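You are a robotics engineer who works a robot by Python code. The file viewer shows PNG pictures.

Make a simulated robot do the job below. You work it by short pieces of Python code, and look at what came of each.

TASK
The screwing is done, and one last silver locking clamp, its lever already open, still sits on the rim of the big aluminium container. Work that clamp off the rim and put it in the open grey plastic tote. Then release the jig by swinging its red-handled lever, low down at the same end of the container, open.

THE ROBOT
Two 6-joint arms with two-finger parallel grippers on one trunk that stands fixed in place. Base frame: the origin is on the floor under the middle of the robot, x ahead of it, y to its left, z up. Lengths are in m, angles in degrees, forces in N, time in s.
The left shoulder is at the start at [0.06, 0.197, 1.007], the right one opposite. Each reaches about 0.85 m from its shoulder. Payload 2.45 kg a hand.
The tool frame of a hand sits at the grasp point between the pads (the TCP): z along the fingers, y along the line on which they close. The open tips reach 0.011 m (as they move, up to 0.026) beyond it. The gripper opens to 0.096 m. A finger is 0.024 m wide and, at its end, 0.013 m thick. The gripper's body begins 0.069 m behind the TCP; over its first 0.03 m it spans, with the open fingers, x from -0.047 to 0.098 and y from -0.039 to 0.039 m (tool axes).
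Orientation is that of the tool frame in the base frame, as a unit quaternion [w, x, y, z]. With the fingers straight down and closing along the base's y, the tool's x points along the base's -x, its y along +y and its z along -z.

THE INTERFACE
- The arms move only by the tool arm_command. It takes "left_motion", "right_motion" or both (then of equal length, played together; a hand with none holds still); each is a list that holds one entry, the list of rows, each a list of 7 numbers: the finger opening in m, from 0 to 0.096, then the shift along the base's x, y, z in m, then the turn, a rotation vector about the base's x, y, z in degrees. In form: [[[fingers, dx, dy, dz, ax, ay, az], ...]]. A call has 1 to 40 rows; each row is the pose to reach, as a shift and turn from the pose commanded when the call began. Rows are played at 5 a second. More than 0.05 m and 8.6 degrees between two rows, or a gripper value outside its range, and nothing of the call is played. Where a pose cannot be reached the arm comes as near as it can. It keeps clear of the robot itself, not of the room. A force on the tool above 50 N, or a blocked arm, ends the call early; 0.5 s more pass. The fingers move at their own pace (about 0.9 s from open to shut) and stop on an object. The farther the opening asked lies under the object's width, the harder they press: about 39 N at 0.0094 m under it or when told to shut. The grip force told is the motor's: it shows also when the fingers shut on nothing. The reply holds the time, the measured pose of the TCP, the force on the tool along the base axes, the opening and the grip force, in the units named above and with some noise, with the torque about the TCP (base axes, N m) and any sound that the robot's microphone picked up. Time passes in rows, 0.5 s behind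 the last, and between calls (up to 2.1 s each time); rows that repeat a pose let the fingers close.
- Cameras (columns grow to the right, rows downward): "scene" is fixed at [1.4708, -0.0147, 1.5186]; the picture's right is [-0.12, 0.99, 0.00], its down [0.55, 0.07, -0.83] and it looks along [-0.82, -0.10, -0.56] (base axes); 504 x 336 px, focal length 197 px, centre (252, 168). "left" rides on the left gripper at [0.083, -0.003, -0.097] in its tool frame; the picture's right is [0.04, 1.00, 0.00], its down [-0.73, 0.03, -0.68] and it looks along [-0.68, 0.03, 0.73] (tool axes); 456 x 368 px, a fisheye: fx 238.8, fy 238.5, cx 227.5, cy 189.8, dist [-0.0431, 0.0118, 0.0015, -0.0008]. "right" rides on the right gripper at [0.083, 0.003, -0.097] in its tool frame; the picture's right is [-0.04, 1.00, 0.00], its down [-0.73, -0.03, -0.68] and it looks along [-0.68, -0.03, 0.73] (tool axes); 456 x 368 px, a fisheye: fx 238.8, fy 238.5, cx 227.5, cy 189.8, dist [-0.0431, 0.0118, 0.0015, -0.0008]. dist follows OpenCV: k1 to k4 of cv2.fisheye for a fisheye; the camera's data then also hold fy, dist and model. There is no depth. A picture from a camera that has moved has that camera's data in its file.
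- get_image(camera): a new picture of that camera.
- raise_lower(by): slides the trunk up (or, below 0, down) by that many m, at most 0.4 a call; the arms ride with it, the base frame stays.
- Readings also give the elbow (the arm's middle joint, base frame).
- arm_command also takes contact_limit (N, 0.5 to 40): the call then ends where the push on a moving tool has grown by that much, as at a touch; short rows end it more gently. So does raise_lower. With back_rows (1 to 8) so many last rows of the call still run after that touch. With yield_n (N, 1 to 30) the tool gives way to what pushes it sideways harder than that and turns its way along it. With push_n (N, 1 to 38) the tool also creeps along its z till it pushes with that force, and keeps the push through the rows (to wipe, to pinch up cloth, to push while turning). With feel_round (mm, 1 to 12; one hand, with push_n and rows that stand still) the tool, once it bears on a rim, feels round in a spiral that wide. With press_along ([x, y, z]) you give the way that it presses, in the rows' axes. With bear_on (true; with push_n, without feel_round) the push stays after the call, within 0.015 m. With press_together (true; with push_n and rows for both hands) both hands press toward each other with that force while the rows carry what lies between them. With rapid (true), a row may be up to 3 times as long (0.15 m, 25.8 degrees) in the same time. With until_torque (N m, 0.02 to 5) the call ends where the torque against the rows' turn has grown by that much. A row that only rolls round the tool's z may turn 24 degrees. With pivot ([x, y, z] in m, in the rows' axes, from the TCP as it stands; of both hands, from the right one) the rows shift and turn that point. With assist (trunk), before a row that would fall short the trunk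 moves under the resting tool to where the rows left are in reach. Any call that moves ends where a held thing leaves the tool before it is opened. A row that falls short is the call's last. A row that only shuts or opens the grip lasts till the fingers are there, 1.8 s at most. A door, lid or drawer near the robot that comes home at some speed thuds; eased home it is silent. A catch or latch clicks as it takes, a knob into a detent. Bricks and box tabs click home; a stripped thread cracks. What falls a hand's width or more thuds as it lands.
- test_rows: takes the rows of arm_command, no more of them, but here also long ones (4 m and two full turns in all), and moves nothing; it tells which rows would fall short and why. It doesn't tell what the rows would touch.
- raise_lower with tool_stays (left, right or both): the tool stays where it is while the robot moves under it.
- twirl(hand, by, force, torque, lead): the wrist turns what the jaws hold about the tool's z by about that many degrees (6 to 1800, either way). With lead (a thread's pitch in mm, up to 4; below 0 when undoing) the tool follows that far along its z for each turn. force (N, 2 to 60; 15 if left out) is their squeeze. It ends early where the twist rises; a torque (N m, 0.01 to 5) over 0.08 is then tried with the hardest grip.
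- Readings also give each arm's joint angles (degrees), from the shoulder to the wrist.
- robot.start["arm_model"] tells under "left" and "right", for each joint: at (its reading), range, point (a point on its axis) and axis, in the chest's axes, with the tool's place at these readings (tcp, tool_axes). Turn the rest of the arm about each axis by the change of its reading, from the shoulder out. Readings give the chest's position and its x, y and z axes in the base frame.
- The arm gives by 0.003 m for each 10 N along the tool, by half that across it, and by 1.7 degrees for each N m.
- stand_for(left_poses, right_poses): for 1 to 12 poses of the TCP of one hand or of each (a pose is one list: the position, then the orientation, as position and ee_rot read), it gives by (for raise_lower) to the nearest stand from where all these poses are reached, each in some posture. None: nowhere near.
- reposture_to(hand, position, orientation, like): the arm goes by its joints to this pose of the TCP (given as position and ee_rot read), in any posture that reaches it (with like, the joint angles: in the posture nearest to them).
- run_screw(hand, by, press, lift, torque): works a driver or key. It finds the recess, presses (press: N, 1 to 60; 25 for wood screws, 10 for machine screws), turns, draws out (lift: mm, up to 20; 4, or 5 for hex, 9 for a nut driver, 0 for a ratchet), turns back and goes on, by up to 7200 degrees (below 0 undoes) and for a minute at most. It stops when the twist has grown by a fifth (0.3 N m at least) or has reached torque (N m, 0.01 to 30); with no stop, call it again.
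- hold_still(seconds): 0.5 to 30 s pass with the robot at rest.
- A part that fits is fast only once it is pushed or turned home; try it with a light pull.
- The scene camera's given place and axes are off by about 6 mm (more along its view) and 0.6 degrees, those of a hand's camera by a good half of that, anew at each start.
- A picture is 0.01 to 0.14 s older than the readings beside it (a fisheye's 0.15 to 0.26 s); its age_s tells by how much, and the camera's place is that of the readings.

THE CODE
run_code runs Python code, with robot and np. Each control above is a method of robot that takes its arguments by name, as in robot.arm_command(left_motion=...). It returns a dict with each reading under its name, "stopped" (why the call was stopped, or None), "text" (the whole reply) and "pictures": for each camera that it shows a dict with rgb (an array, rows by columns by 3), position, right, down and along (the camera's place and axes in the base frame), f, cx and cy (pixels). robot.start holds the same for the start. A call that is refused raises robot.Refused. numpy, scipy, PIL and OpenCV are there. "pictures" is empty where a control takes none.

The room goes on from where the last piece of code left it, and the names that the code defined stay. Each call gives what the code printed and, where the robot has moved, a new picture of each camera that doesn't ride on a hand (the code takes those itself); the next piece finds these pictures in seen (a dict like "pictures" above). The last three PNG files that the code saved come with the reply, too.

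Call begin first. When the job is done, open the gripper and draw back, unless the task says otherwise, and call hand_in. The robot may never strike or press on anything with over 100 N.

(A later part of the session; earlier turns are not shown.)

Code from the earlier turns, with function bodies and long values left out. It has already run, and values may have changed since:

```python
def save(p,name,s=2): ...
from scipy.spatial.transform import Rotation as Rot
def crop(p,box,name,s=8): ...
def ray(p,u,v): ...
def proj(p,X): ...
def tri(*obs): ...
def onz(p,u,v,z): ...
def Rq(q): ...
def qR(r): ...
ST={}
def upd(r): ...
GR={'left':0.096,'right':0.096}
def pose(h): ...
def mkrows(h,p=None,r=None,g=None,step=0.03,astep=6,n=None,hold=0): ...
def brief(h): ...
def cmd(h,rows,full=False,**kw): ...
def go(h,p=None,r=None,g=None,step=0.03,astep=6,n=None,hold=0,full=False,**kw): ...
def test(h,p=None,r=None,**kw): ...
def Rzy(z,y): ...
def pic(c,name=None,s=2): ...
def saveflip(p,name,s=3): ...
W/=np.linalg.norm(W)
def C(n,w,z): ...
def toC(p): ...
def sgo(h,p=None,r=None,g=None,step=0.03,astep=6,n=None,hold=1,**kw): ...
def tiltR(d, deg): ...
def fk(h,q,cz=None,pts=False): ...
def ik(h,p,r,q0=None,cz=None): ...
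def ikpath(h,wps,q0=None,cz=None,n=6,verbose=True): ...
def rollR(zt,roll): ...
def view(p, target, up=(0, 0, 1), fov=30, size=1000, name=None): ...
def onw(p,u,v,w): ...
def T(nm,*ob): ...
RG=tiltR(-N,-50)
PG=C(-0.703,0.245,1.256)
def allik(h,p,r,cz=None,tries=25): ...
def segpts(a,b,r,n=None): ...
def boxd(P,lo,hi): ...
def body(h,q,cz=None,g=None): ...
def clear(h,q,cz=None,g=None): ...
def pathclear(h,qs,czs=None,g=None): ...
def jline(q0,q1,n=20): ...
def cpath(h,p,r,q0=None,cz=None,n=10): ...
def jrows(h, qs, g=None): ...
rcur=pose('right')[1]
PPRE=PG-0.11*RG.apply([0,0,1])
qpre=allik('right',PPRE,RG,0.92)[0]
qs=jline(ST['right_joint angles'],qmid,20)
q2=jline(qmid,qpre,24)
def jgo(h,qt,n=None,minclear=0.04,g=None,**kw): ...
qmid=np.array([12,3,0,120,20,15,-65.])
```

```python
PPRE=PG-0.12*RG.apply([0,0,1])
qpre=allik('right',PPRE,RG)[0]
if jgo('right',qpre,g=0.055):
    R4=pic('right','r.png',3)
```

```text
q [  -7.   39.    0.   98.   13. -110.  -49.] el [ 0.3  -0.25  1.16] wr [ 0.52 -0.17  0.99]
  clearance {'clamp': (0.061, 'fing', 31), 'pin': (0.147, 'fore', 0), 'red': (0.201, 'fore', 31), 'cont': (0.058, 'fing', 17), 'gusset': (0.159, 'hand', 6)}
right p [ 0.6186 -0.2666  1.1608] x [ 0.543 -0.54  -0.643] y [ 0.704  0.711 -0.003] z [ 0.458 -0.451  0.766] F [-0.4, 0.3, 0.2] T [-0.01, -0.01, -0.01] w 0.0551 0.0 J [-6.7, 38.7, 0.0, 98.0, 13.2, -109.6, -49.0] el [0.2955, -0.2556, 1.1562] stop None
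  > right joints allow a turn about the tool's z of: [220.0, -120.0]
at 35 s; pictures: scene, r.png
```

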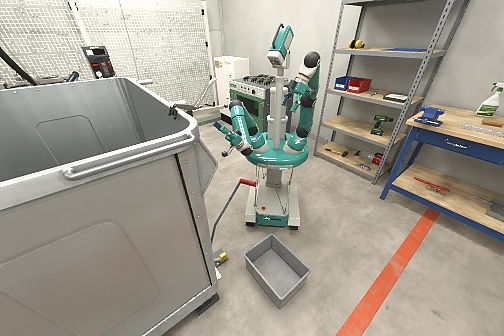

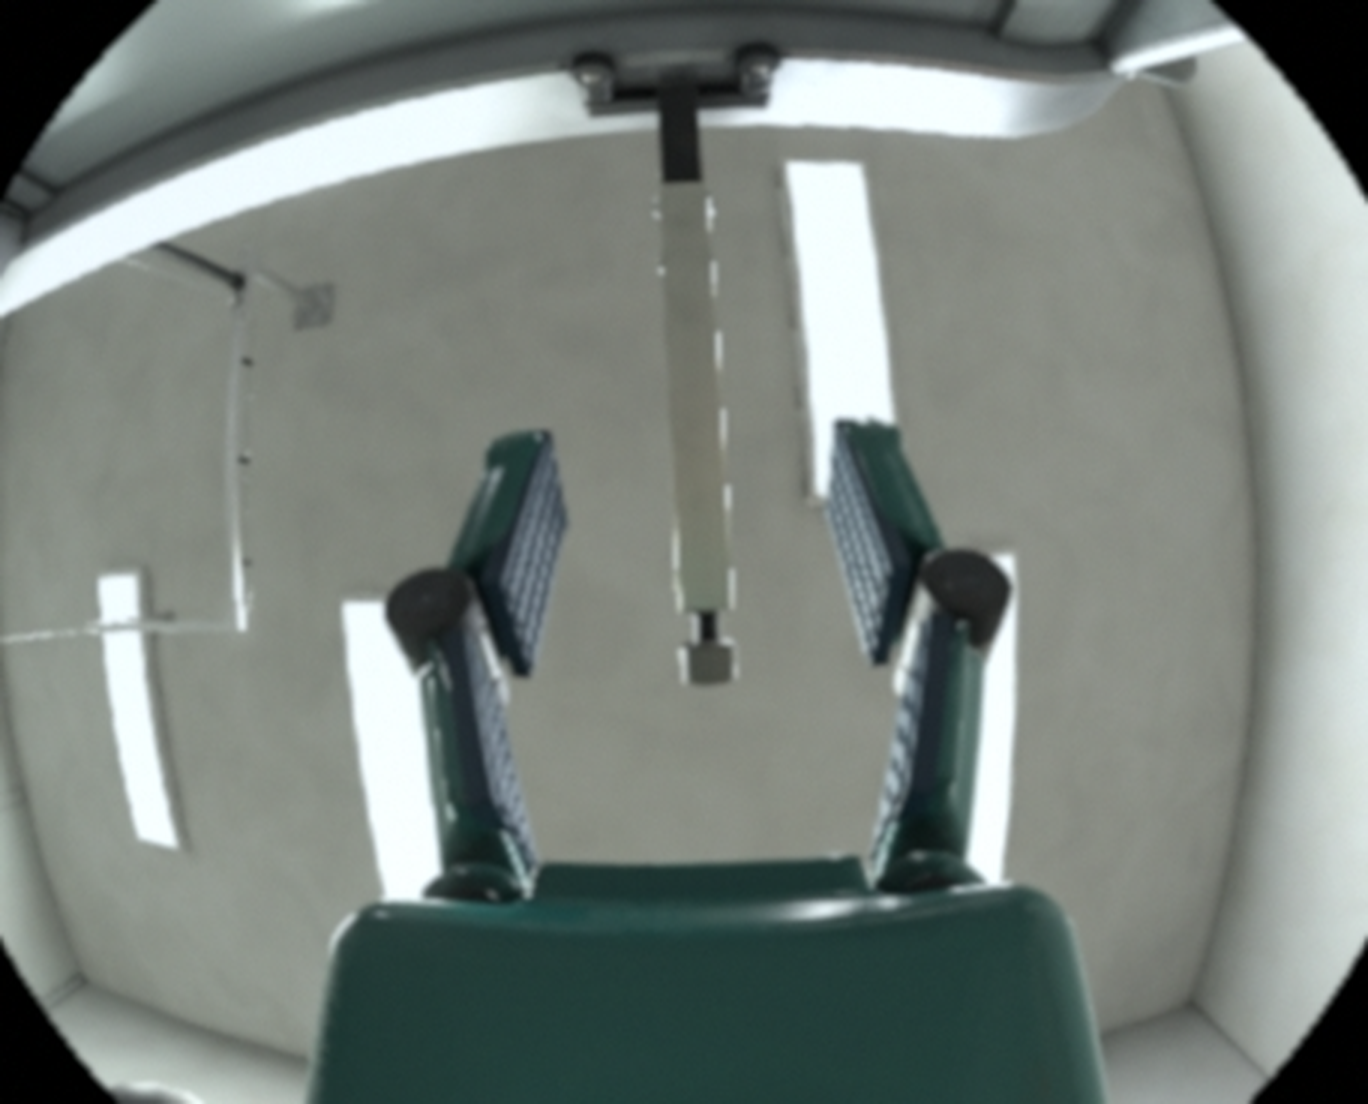

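```python
for uv in[(227.5,61),(232,140),(234.5,203),(236,222)]: print(toC(onz(R4,*uv,1.25)))
print('balls',toC(onz(R4,198,25,1.23)),toC(onz(R4,253,23,1.23)))
for roll in(60,75,90):
  for zt in (C(-1,0,0.25),C(-1,-0.15,0.25)):
    r=rollR(zt,-roll);cam=C(-0.50,0.47,1.22);p=cam-r.apply([0.083,-0.003,-0.097])
    print(roll,toC(p),'look',toC(r.apply([-0.68,0.03,0.73])));allik('left',p,r,tries=8)
```

```text
[-0.7472  0.2462  1.25  ]
[-0.6641  0.2478  1.25  ]
[-0.6062  0.2483  1.25  ]
[-0.5885  0.2492  1.25  ]
balls [-0.7833  0.2187  1.23  ] [-0.7832  0.2729  1.23  ]
60 [-0.5834  0.3996  1.2863] look [-0.6194 -0.5739  0.5321]
  q [-29.  46.   0.  45. -86. -17.  12.] el [0.29 0.15 1.16] wr [0.54 0.03 1.23]
60 [-0.5722  0.388   1.2861] look [-0.5288 -0.6596  0.5305]
  q [-27.  46.   0.  45. -94. -28.  22.] el [0.3  0.16 1.16] wr [0.55 0.05 1.23]
75 [-0.5882  0.3906  1.2672] look [-0.6585 -0.6491  0.3759]
  q [-29.  46.   0.  51. -71. -18. -19.] el [0.29 0.15 1.16] wr [0.54 0.02 1.21]
75 [-0.5756  0.3784  1.2669] look [-0.5559 -0.7397  0.3742]
  q [-27.  45.   0.  51. -84. -27.  -5.] el [0.29 0.16 1.16] wr [0.55 0.04 1.21]
90 [-0.5934  0.387   1.2464] look [-0.7009 -0.68    0.2062]
  q [-29.  46.   0.  55. -60. -20. -46.] el [0.29 0.15 1.16] wr [0.54 0.01 1.19]
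90 [-0.5801  0.3741  1.2462] look [-0.5928 -0.7765  0.2043]
  q [-27.  45.   0.  56. -76. -28. -29.] el [0.29 0.16 1.16] wr [0.55 0.03 1.19]
at 35 s; pictures: none, as the robot has not moved
```

```python
r=rollR(C(-1,0,0.2),-90);cam=C(-0.50,0.50,1.23);p=cam-r.apply([0.083,-0.003,-0.097])
ql=allik('left',p,r,tries=8)
ql=[q for q in ql if q[5]<0][0]
for q in jline(ST['left_joint angles'],ql,6): print(toC(fk('left',q)[0]))
if jgo('left',ql,g=0.0):
    L4=pic('left','l.png',2);view(L4,C(-0.70,0.245,1.25),fov=55,name='v.png')
```

```text
q [-27.  49.   0.  44. -90. -19. -15.] el [0.31 0.15 1.15] wr [0.56 0.03 1.21]
[-0.302   0.3633  1.2222]
[-0.3695  0.4424  1.2131]
[-0.4187  0.5147  1.2265]
[-0.4623  0.5556  1.2572]
[-0.5101  0.5507  1.2865]
[-0.5594  0.4998  1.2903]
[-0.5945  0.417   1.252 ]
  clearance {'clamp': (0.131, 'hand', 33), 'pin': (0.499, 'hand', 33), 'red': (0.423, 'fore', 33), 'cont': (0.161, 'fing', 33), 'gusset': (0.457, 'hand', 33)}
left p [ 0.7154 -0.1224  1.2512] x [ 0.699  0.715 -0.005] y [-0.14   0.143  0.98 ] z [ 0.702 -0.684  0.2  ] F [0.3, -0.7, 0.2] T [0.0, 0.0, -0.02] w 0.0 30.6 J [-27.1, 48.4, 0.0, 45.4, -87.1, -18.5, -17.8] el [0.3034, 0.1476, 1.1487] stop None
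  > left joints allow a turn about the tool's z of: [150.0, -190.0]
at 42 s; pictures: scene, l.png, v.png
```

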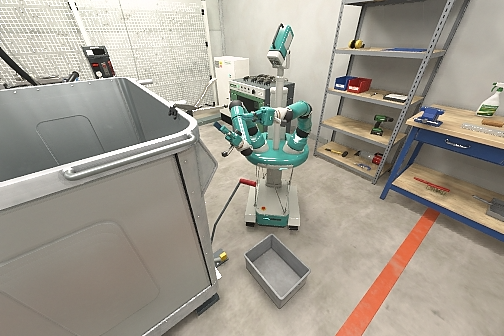

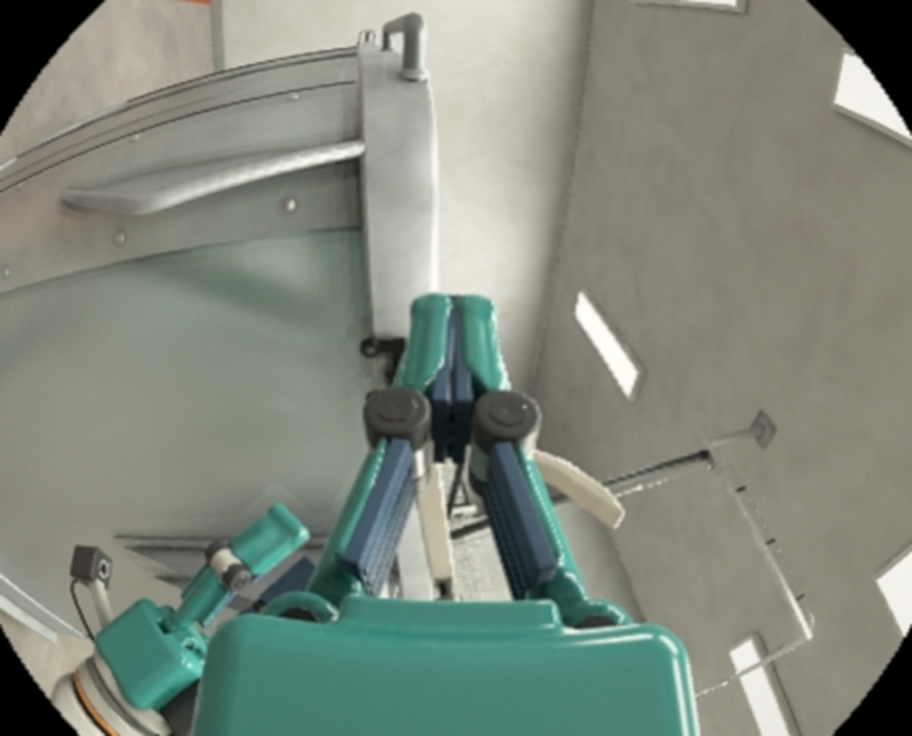

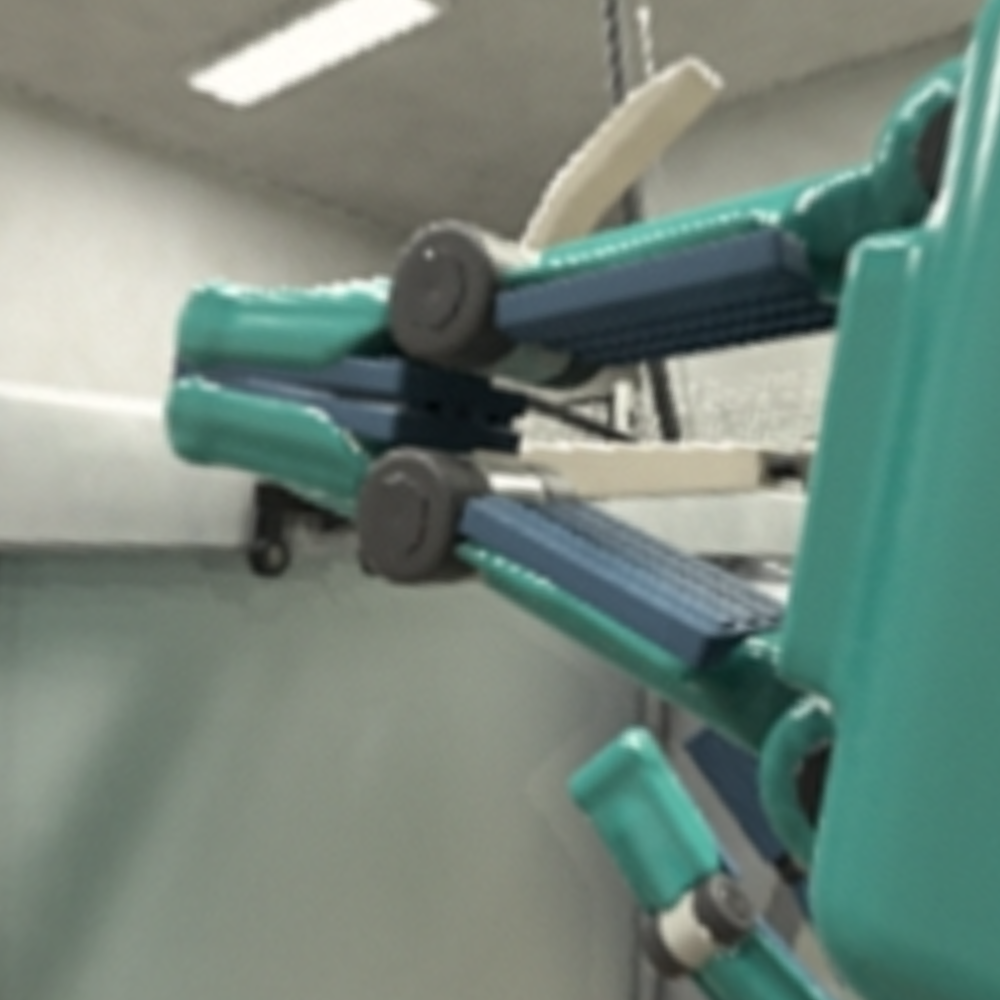

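```python
p,r=pose('left');cam=p+r.apply([0.083,-0.003,-0.097]);r2=Rot.from_euler('z',-8,degrees=True)*r
sgo('left',cam-r2.apply([0.083,-0.003,-0.097]),r2,g=0.096,hold=4)
PG=C(-0.703,0.2468,1.256)
sgo('right',PG-0.05*RG.apply([0,0,1]),RG,g=0.05,step=0.015)
L4=pic('left');V4=view(L4,C(-0.70,0.245,1.26),fov=55,name='v.png')
R5=pic('right','r.png',3)
print(toC(pose('right')[0]))
```

```text
left p [ 0.6996 -0.1214  1.2515] x [0.796 0.605 0.003] y [-0.123  0.158  0.98 ] z [ 0.592 -0.781  0.2  ] F [-1.4, -0.6, 0.4] T [0.0, 0.02, -0.01] w 0.0957 0.0 J [-25.0, 47.9, 0.0, 45.0, -94.2, -28.4, -9.8] el [0.3059, 0.1567, 1.1484] stop None
  > left joints allow a turn about the tool's z of: [160.0, -180.0]
right p [ 0.6492 -0.2954  1.2167] x [ 0.54  -0.54  -0.645] y [ 0.706  0.709 -0.003] z [ 0.459 -0.454  0.764] F [-0.8, -0.4, -0.5] T [0.02, 0.01, -0.02] w 0.0496 0.1 J [-5.4, 37.0, 0.0, 86.2, 11.9, -96.2, -51.0] el [0.2879, -0.2569, 1.1595] stop None
  > right joints allow a turn about the tool's z of: [220.0, -120.0]
[-0.6693  0.2464  1.2167]
at 45 s; pictures: scene, v.png, r.png
```

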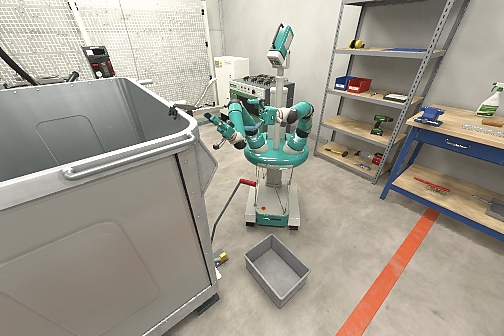

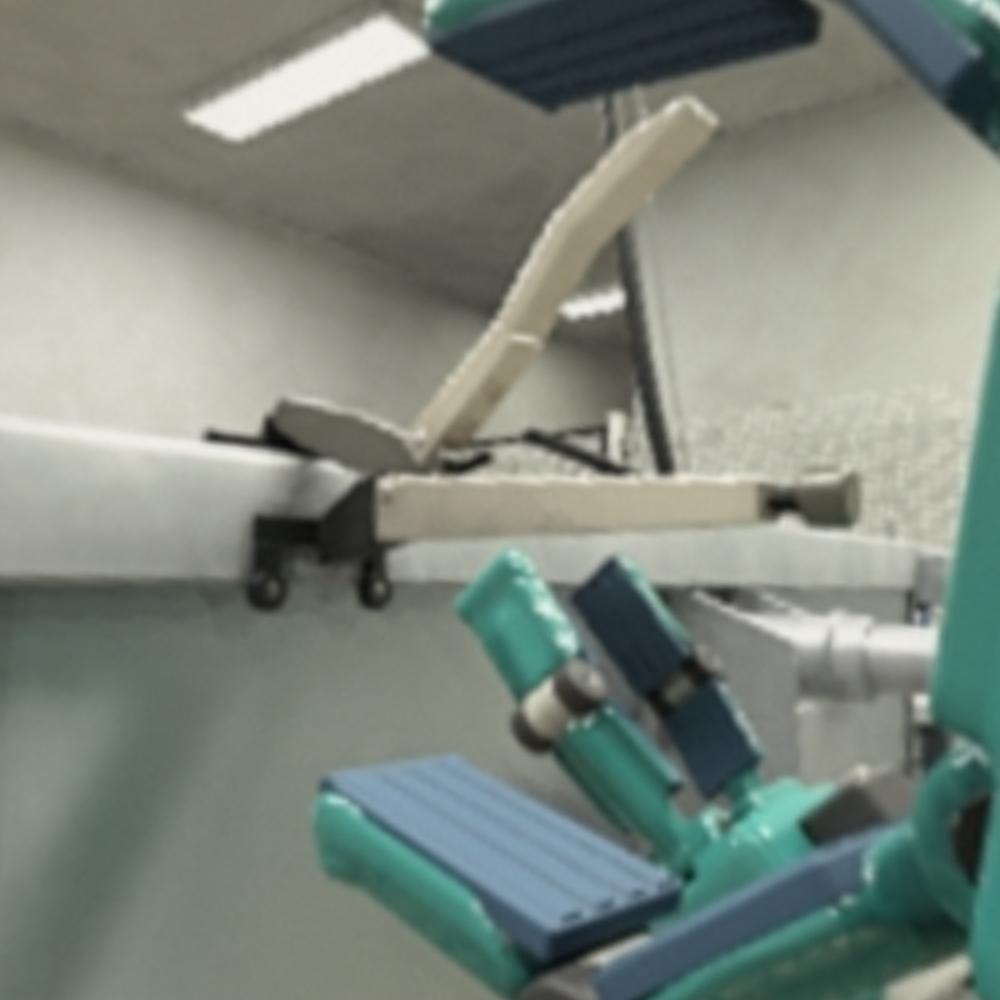

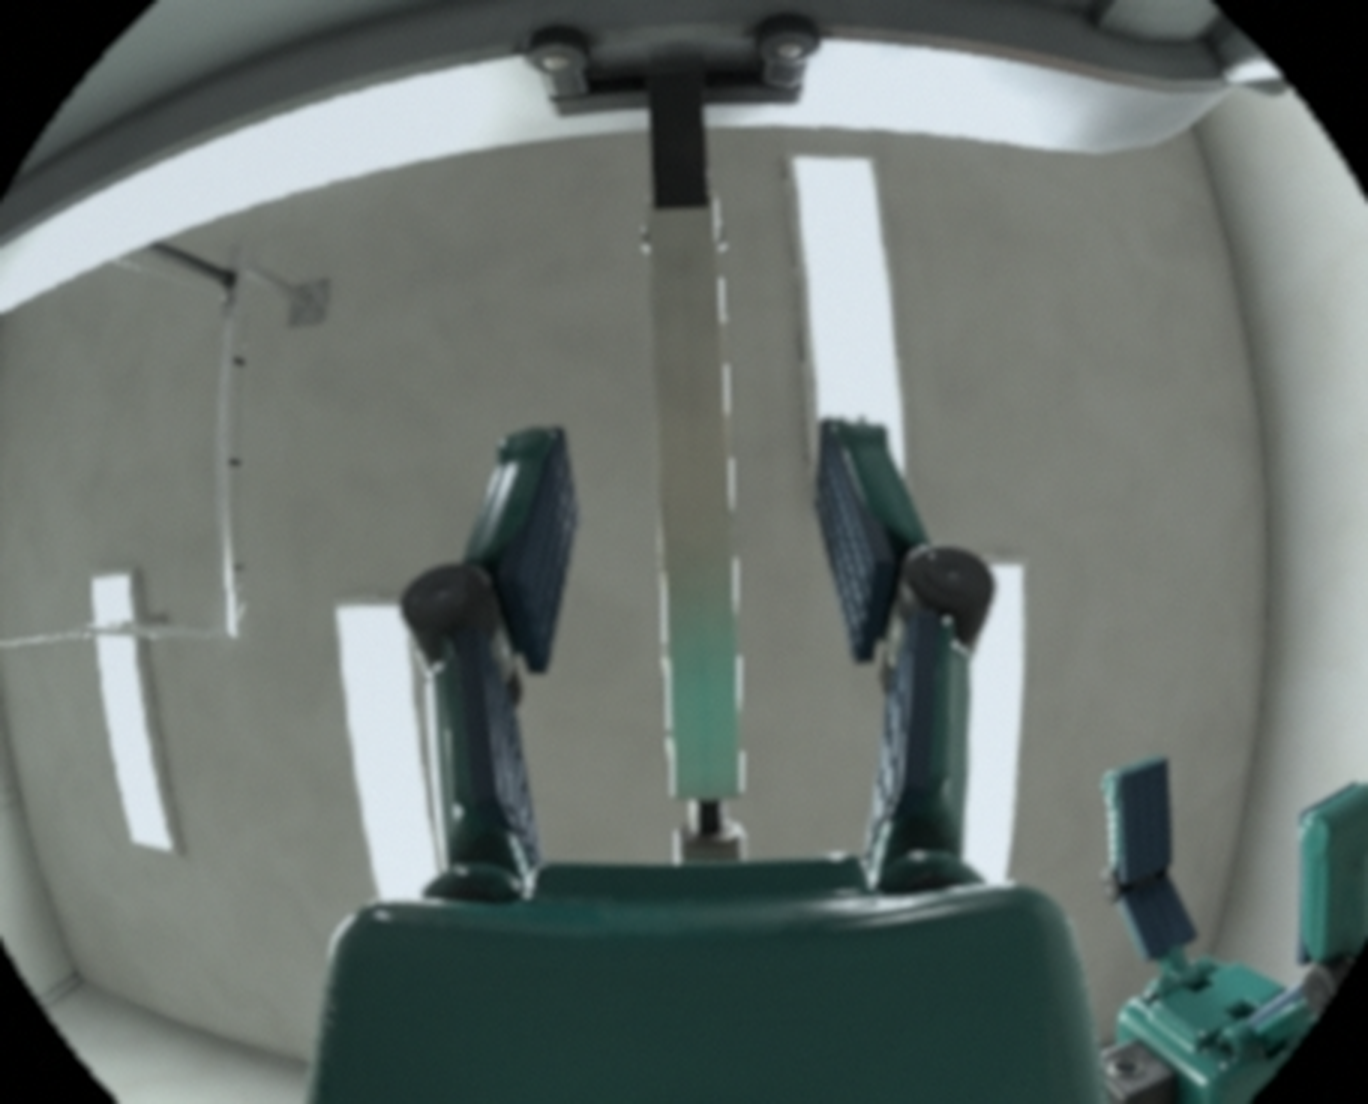

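```python
PG=C(-0.701,0.2466,1.255)
sgo('right',PG,RG,g=0.045,step=0.008,contact_limit=4)
L4=pic('left');V4=view(L4,C(-0.70,0.245,1.26),fov=55,name='v.png')
R5=pic('right','r.png',2)
print(toC(pose('right')[0]))
```

```text
right p [ 0.6729 -0.3165  1.2569] x [ 0.55  -0.534 -0.642] y [0.698 0.716 0.003] z [ 0.458 -0.45   0.767] F [0.8, -0.5, 1.0] T [-0.04, 0.01, -0.02] w 0.0449 0.1 J [-4.2, 38.1, 0.0, 74.9, 11.1, -86.1, -51.5] el [0.2926, -0.2621, 1.154] stop None
  > right joints allow a turn about the tool's z of: [220.0, -120.0]
[-0.701   0.2481  1.2569]
at 48 s; pictures: scene, v.png, r.png
```

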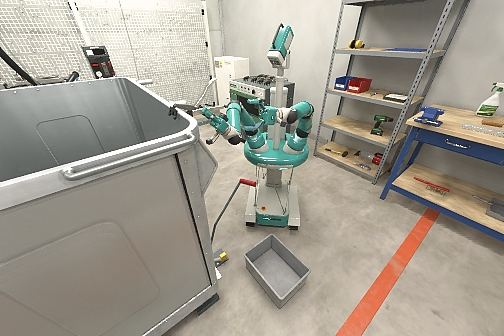

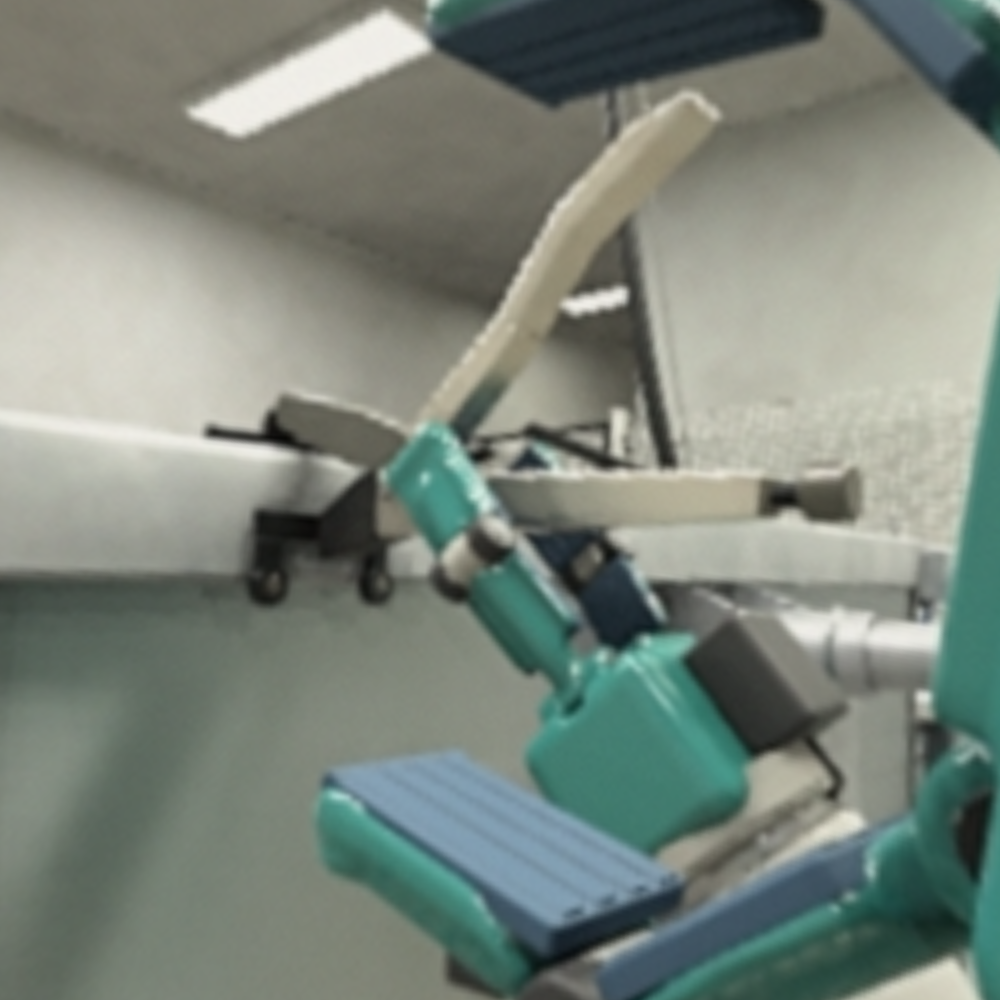

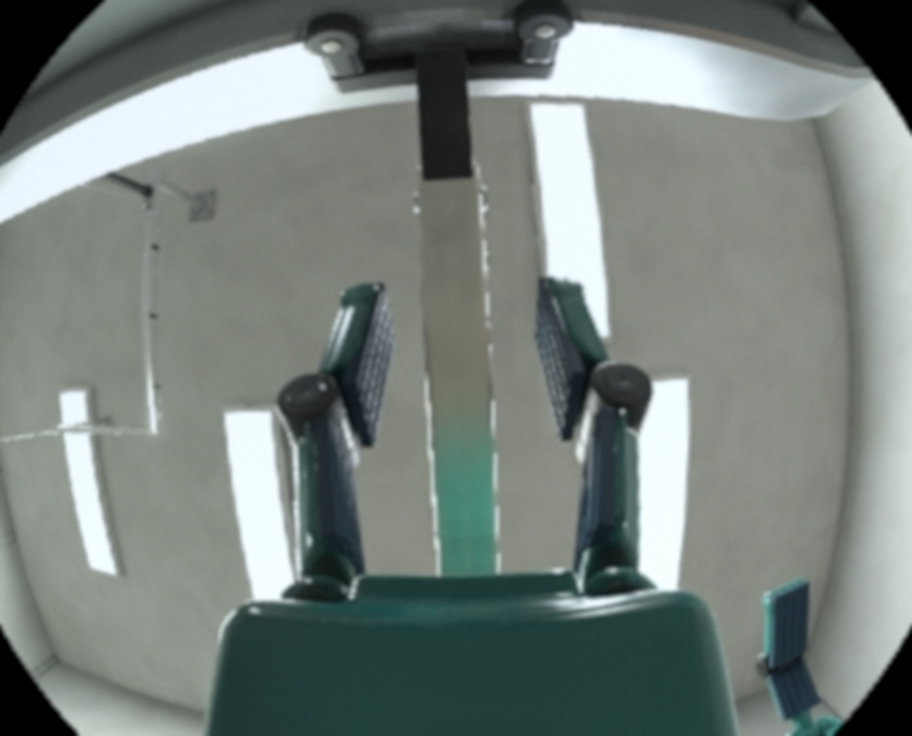

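```python
def rel(h,d=(0,0,0),rv=(0,0,0),g=None,n=1,hold=1,**kw):
    g=GR[h] if g is None else g
    rows=[[float(g)]+list(map(float,np.array(d)*i/n))+list(map(float,np.array(rv)*i/n)) for i in range(1,n+1)]
    return cmd(h,rows+[rows[-1]]*hold,**kw)
rel('right',C(0,-0.0013,-0.001),g=0.026,hold=3)
r=robot.hold_still(seconds=1);upd(r);brief('right')
rel('right',g=0.0,hold=5)
L4=pic('left');V4=view(L4,C(-0.70,0.245,1.26),fov=55,name='v.png')
R5=pic('right','r.png',2)
print(toC(pose('right')[0]))
```

```text
right p [ 0.6707 -0.3189  1.2549] x [ 0.551 -0.533 -0.642] y [0.697 0.717 0.003] z [ 0.459 -0.45   0.766] F [-0.5, 0.3, -0.7] T [0.01, -0.01, 0.01] w 0.0257 0.1 J [-4.1, 37.9, 0.0, 75.3, 11.0, -86.2, -51.3] el [0.2927, -0.2653, 1.1546] stop None
  > right joints allow a turn about the tool's z of: [220.0, -120.0]
right p [ 0.6708 -0.3188  1.2548] x [ 0.551 -0.533 -0.642] y [0.697 0.717 0.003] z [ 0.459 -0.45   0.766] F [-0.6, 0.3, 0.2] T [-0.04, 0.01, 0.0] w 0.0257 0.0 J [-4.1, 37.9, 0.0, 75.3, 11.0, -86.2, -51.3] el [0.2927, -0.2653, 1.1546] stop None
right p [ 0.671  -0.3188  1.2547] x [ 0.55  -0.533 -0.643] y [0.696 0.718 0.001] z [ 0.461 -0.448  0.766] F [2.4, 0.8, 0.3] T [0.0, -0.02, -0.4] w 0.0174 38.7 J [-4.1, 37.9, 0.0, 75.3, 11.0, -86.2, -51.5] el [0.2927, -0.2653, 1.1546] stop None
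  > right joints allow a turn about the tool's z of: [220.0, -120.0]
[-0.7013  0.2451  1.2547]
at 51 s; pictures: scene, v.png, r.png
```

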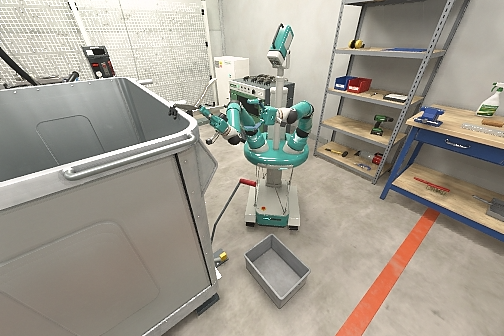

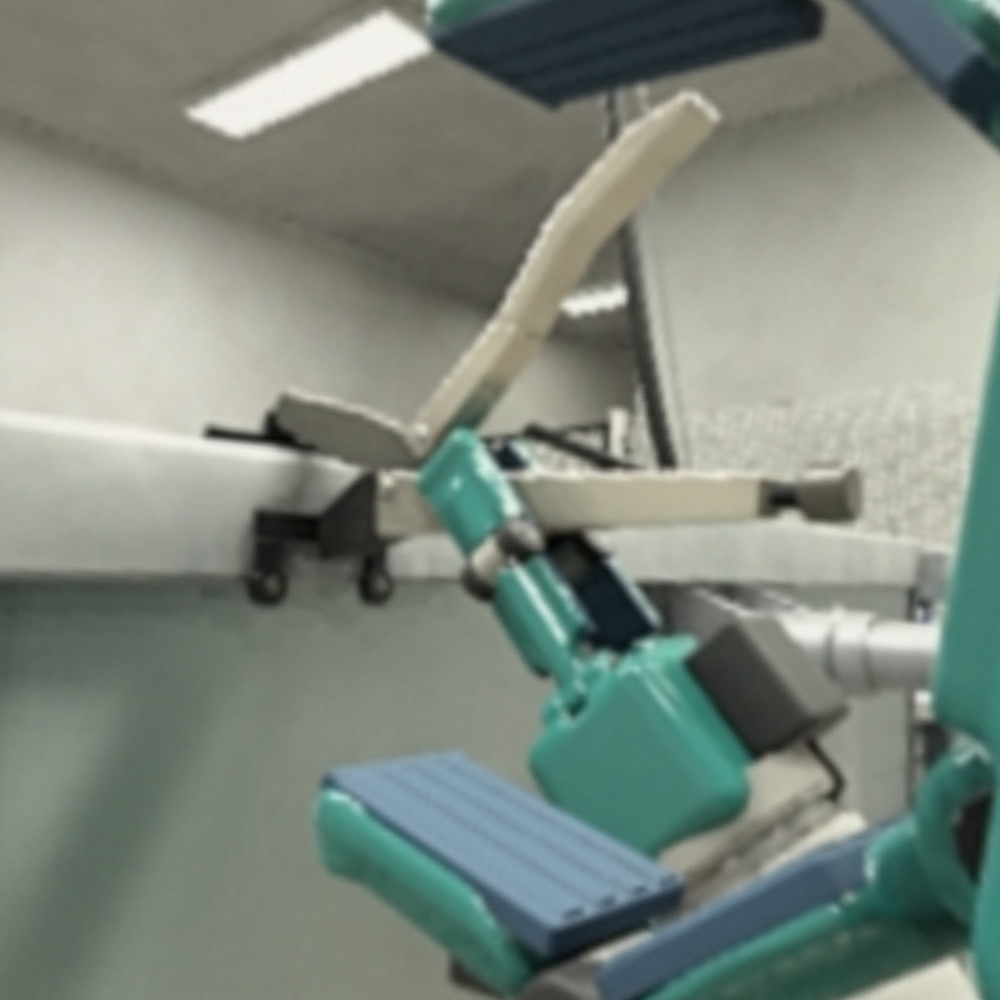

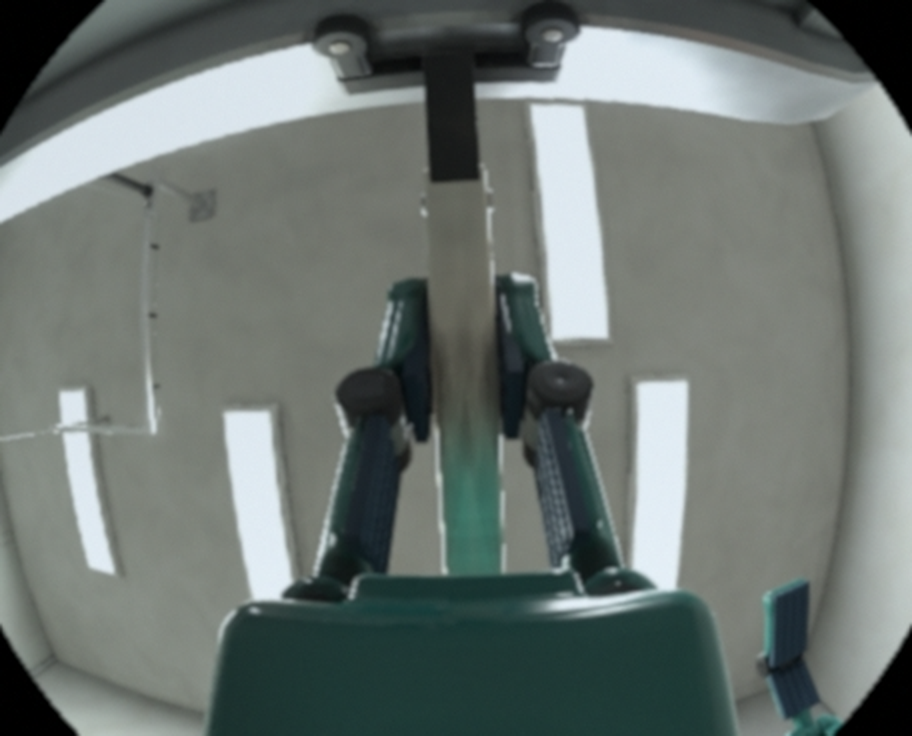

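```python
PG0,RG0=pose('right')
def rep():
    r=upd(robot.hold_still(seconds=0.6));p,rr=pose('right')
    print('  C pos',toC(p),'d',toC(p-PG0),'rot',toC((rr*RG0.inv()).as_rotvec(degrees=True)).round(1),'F',toC(ST['right_force']).round(1),'T',toC(ST['right_torque']).round(2),'w',ST['right_gripper_width'])
def look():
    global L4,V4,R5
    L4=pic('left');V4=view(L4,C(-0.72,0.245,1.28),fov=50,name='v.png');R5=pic('right','r.png',2)
rep()
rel('right',rv=[0,0,-0.9],n=2);rep()
piv=C(-0.82,0.245,1.288)-pose('right')[0]
rel('right',rv=W*4,n=4,pivot=list(map(float,piv)),contact_limit=12);rep()
look()
```

```text
C pos [-0.7013  0.2451  1.2547] d [0. 0. 0.] rot [ 0.1  0.  -0.1] F [-0.4  0.1 -0.6] T [ 0.09 -0.03  0.08] w 0.0174
right p [ 0.6711 -0.3187  1.2547] x [ 0.544 -0.54  -0.642] y [ 0.704  0.71  -0.   ] z [ 0.456 -0.452  0.767] F [0.1, 0.0, -0.2] T [0.0, -0.05, 0.19] w 0.0174 38.7 J [-4.1, 38.1, 0.0, 75.0, 11.2, -86.3, -51.9] el [0.2936, -0.2663, 1.1553] stop None
  > right joints allow a turn about the tool's z of: [220.0, -120.0]
  C pos [-0.7013  0.2452  1.2547] d [-0.      0.0001  0.    ] rot [ 0.  -0.  -0.8] F [ 1.1 -0.1  0.5] T [-0.04 -0.    0.16] w 0.0174
right p [ 0.6709 -0.3174  1.2627] x [ 0.5   -0.508 -0.701] y [ 0.711  0.703 -0.002] z [ 0.494 -0.497  0.713] F [2.1, -1.1, -4.9] T [0.09, 0.08, -0.02] w 0.0174 38.7 J [-6.1, 35.8, 0.0, 76.3, 15.9, -83.4, -54.7] el [0.2819, -0.2599, 1.165] stop None
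  > right joints allow a turn about the tool's z of: [220.0, -110.0]
  C pos [-0.7002  0.2459  1.263 ] d [0.0011 0.0009 0.0083] rot [ 0.1  4.4 -1.2] F [-1.6 -0.6 -4.5] T [0.02 0.13 0.01] w 0.0174
at 55 s; pictures: scene, v.png, r.png
```

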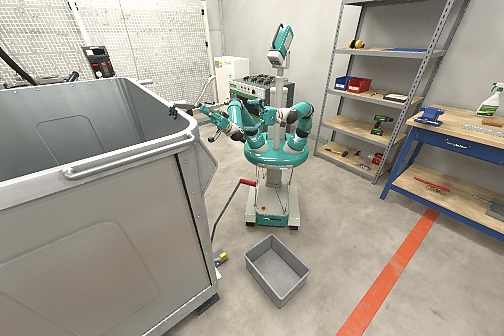

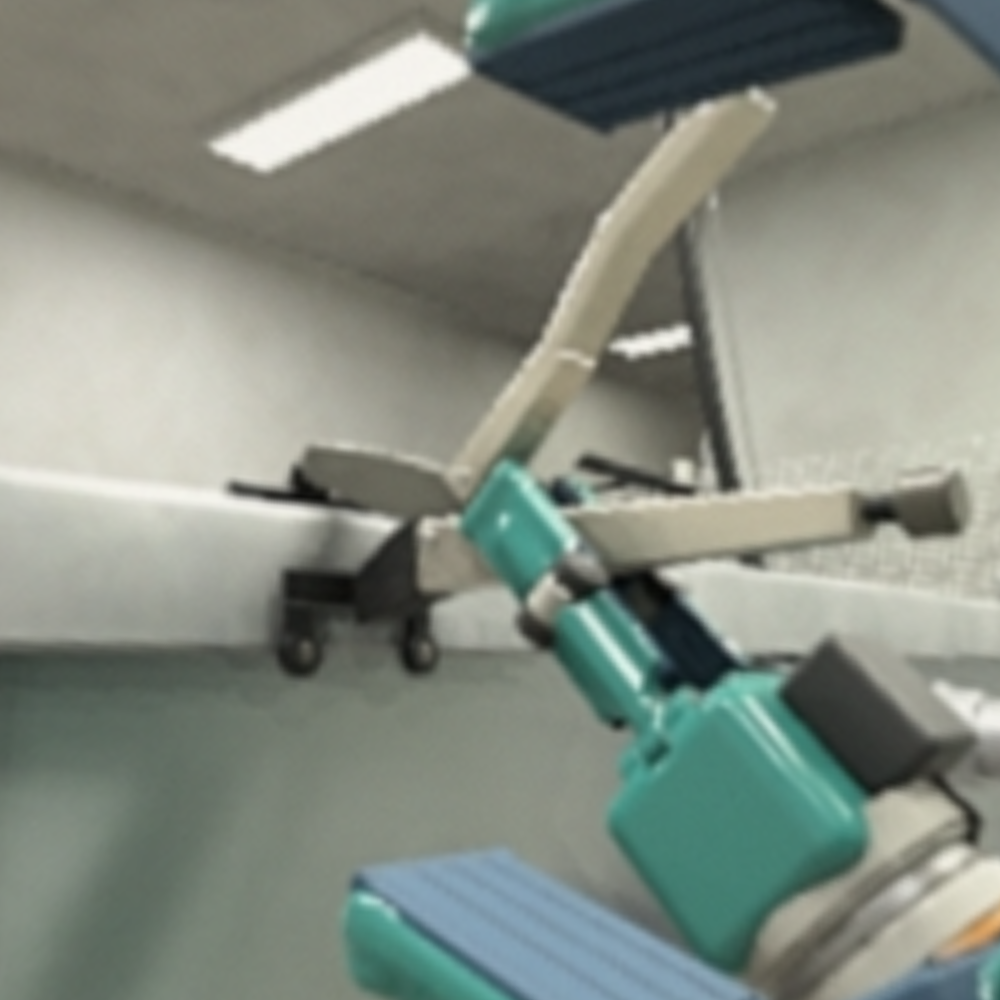

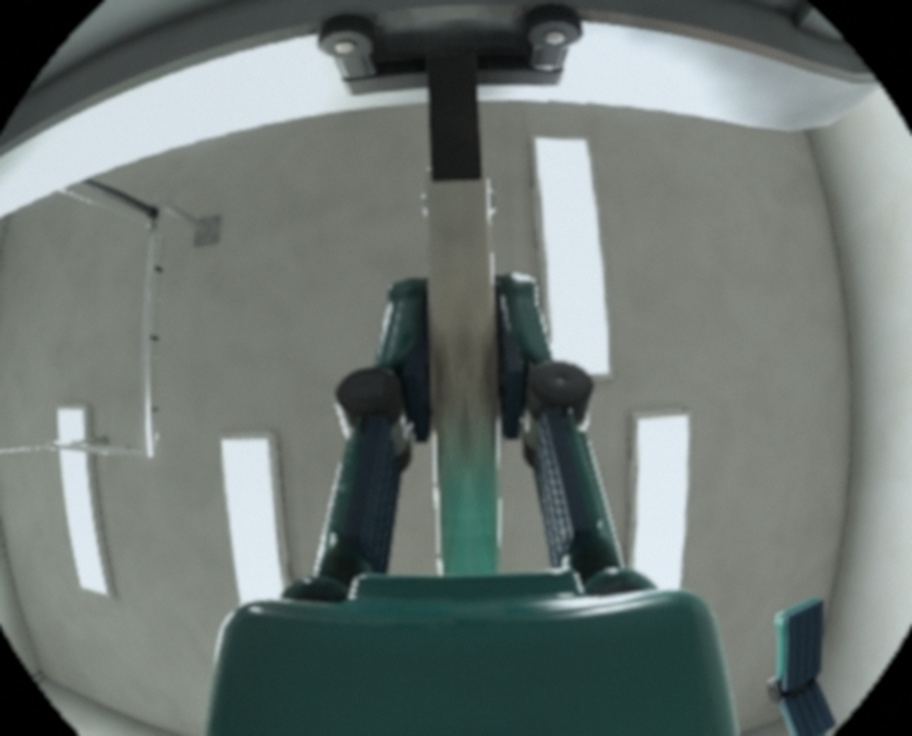

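```python
piv=C(-0.82,0.245,1.288)-pose('right')[0]
rel('right',rv=W*4,n=4,pivot=list(map(float,piv)),contact_limit=8);rep()
rel('right',C(0,0,0.010),n=5,contact_limit=6);rep()
look()
```

```text
right p [ 0.669  -0.3167  1.2699] x [ 0.47  -0.475 -0.744] y [ 0.711  0.703 -0.   ] z [ 0.523 -0.529  0.668] F [2.4, -2.9, -4.4] T [0.06, 0.06, 0.04] w 0.0174 39.1 J [-7.9, 34.0, 0.0, 76.5, 19.9, -80.3, -57.2] el [0.2744, -0.2581, 1.1724] stop None
  > right joints allow a turn about the tool's z of: [230.0, -110.0]
  C pos [-0.6984  0.2452  1.2699] d [0.0029 0.0001 0.0152] rot [ 0.   8.1 -1.2] F [-2.9  0.6 -3.8] T [-0.03  0.03 -0.09] w 0.0174
right p [ 0.668  -0.3156  1.2841] x [ 0.47  -0.474 -0.745] y [ 0.709  0.705 -0.002] z [ 0.526 -0.528  0.667] F [0.1, 0.2, -5.2] T [0.07, 0.09, 0.0] w 0.0174 39.2 J [-8.5, 33.4, 0.0, 75.0, 20.4, -78.5, -58.4] el [0.2739, -0.259, 1.1783] stop None
  > right joints allow a turn about the tool's z of: [230.0, -110.0]
  C pos [-0.697   0.245   1.2839] d [ 0.0043 -0.      0.0292] rot [ 0.1  8.1 -1. ] F [ 0.2  0.2 -4.1] T [0.01 0.12 0.01] w 0.0174
at 60 s; pictures: scene, v.png, r.png
```

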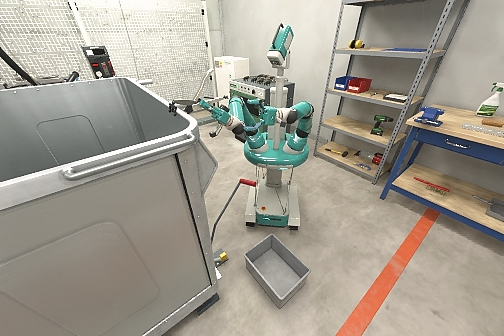

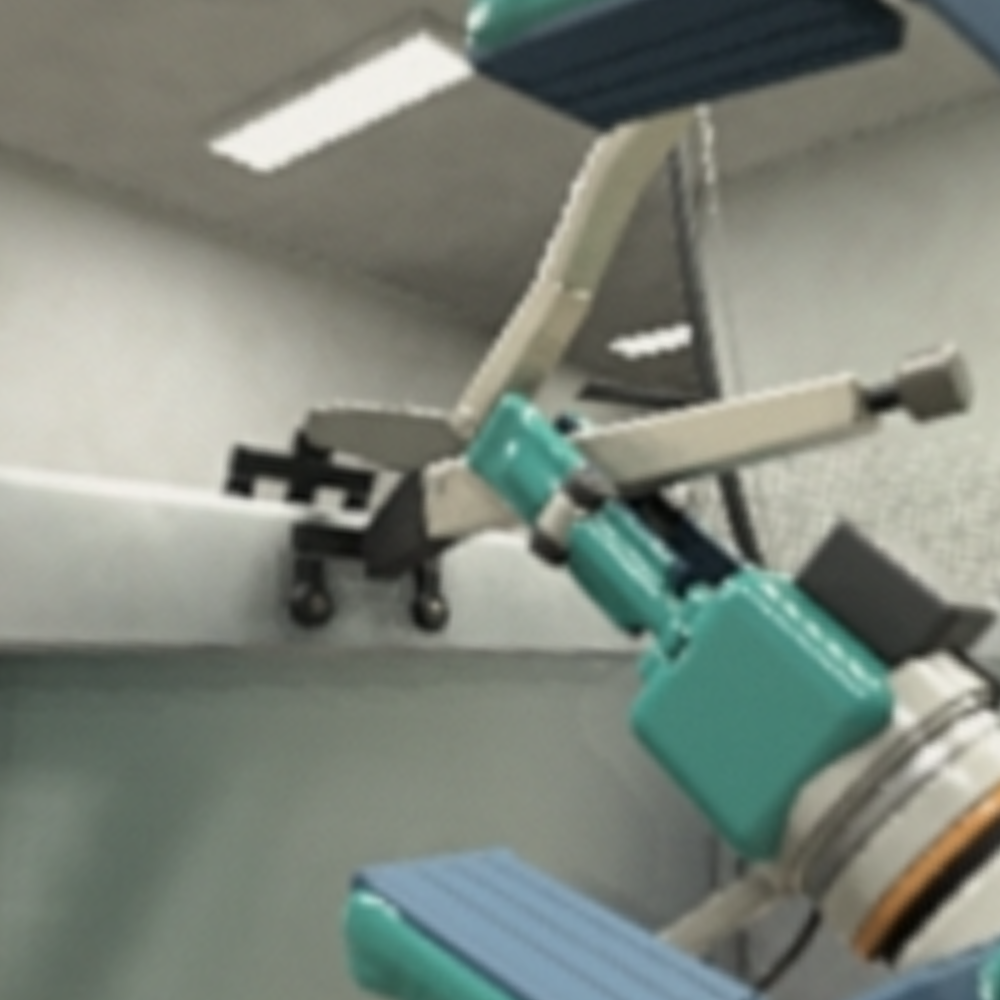

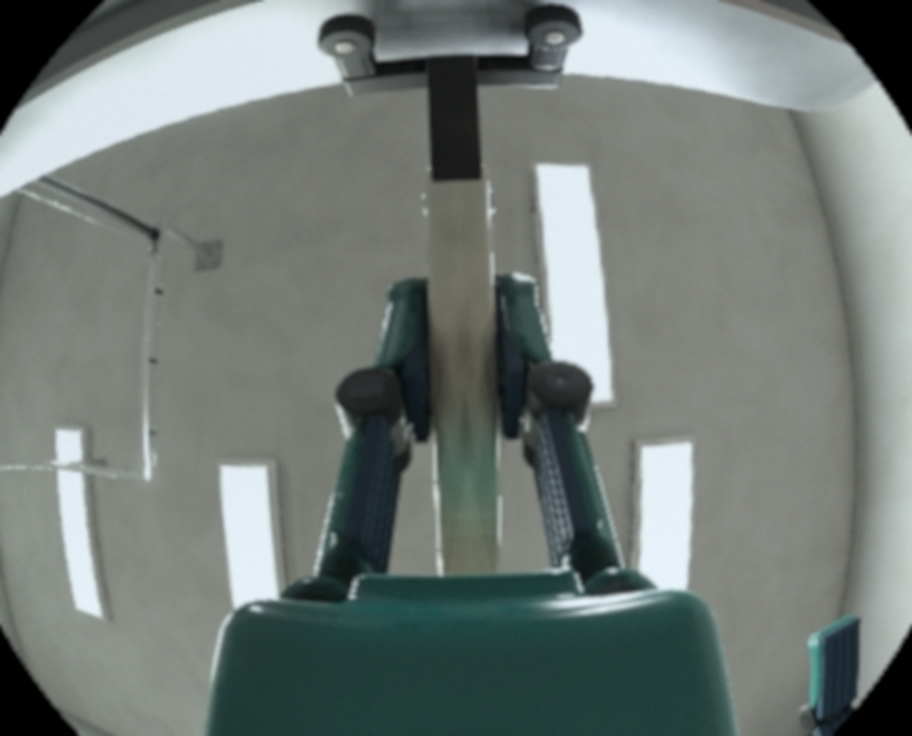

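```python
rel('right',C(-0.001,0,0.025),n=10,contact_limit=6);rep()
if ST['stopped'] is None and abs(toC(ST['right_force'])[2])<7:
    rel('right',C(0,0,0.03),n=8,contact_limit=6);rep()
look()
```

```text
right p [ 0.6682 -0.317   1.3087] x [ 0.47  -0.474 -0.745] y [ 0.709  0.705 -0.002] z [ 0.526 -0.528  0.667] F [-0.5, 0.5, -5.9] T [0.13, 0.09, 0.04] w 0.0174 38.9 J [-9.3, 33.0, 0.0, 71.2, 21.2, -74.8, -60.8] el [0.269, -0.2544, 1.1799] stop None
  > right joints allow a turn about the tool's z of: [230.0, -110.0]
  C pos [-0.698   0.2444  1.3087] d [ 0.0033 -0.0007  0.054 ] rot [ 0.1  8.1 -1. ] F [ 0.8  0.  -4.7] T [-0.    0.13  0.01] w 0.0174
right p [ 0.6692 -0.3163  1.3389] x [ 0.47  -0.474 -0.745] y [ 0.709  0.705 -0.002] z [ 0.526 -0.528  0.667] F [-0.6, 0.1, -5.2] T [0.1, 0.07, -0.03] w 0.0174 38.4 J [-10.5, 32.9, 0.0, 65.5, 22.5, -69.9, -64.1] el [0.2671, -0.2499, 1.1812] stop None
  > right joints allow a turn about the tool's z of: [230.0, -100.0]
  C pos [-0.6981  0.2456  1.3387] d [0.0032 0.0005 0.084 ] rot [ 0.1  8.1 -1. ] F [ 0.1  0.4 -5.2] T [-0.    0.14 -0.01] w 0.0174
at 66 s; pictures: scene, v.png, r.png
```

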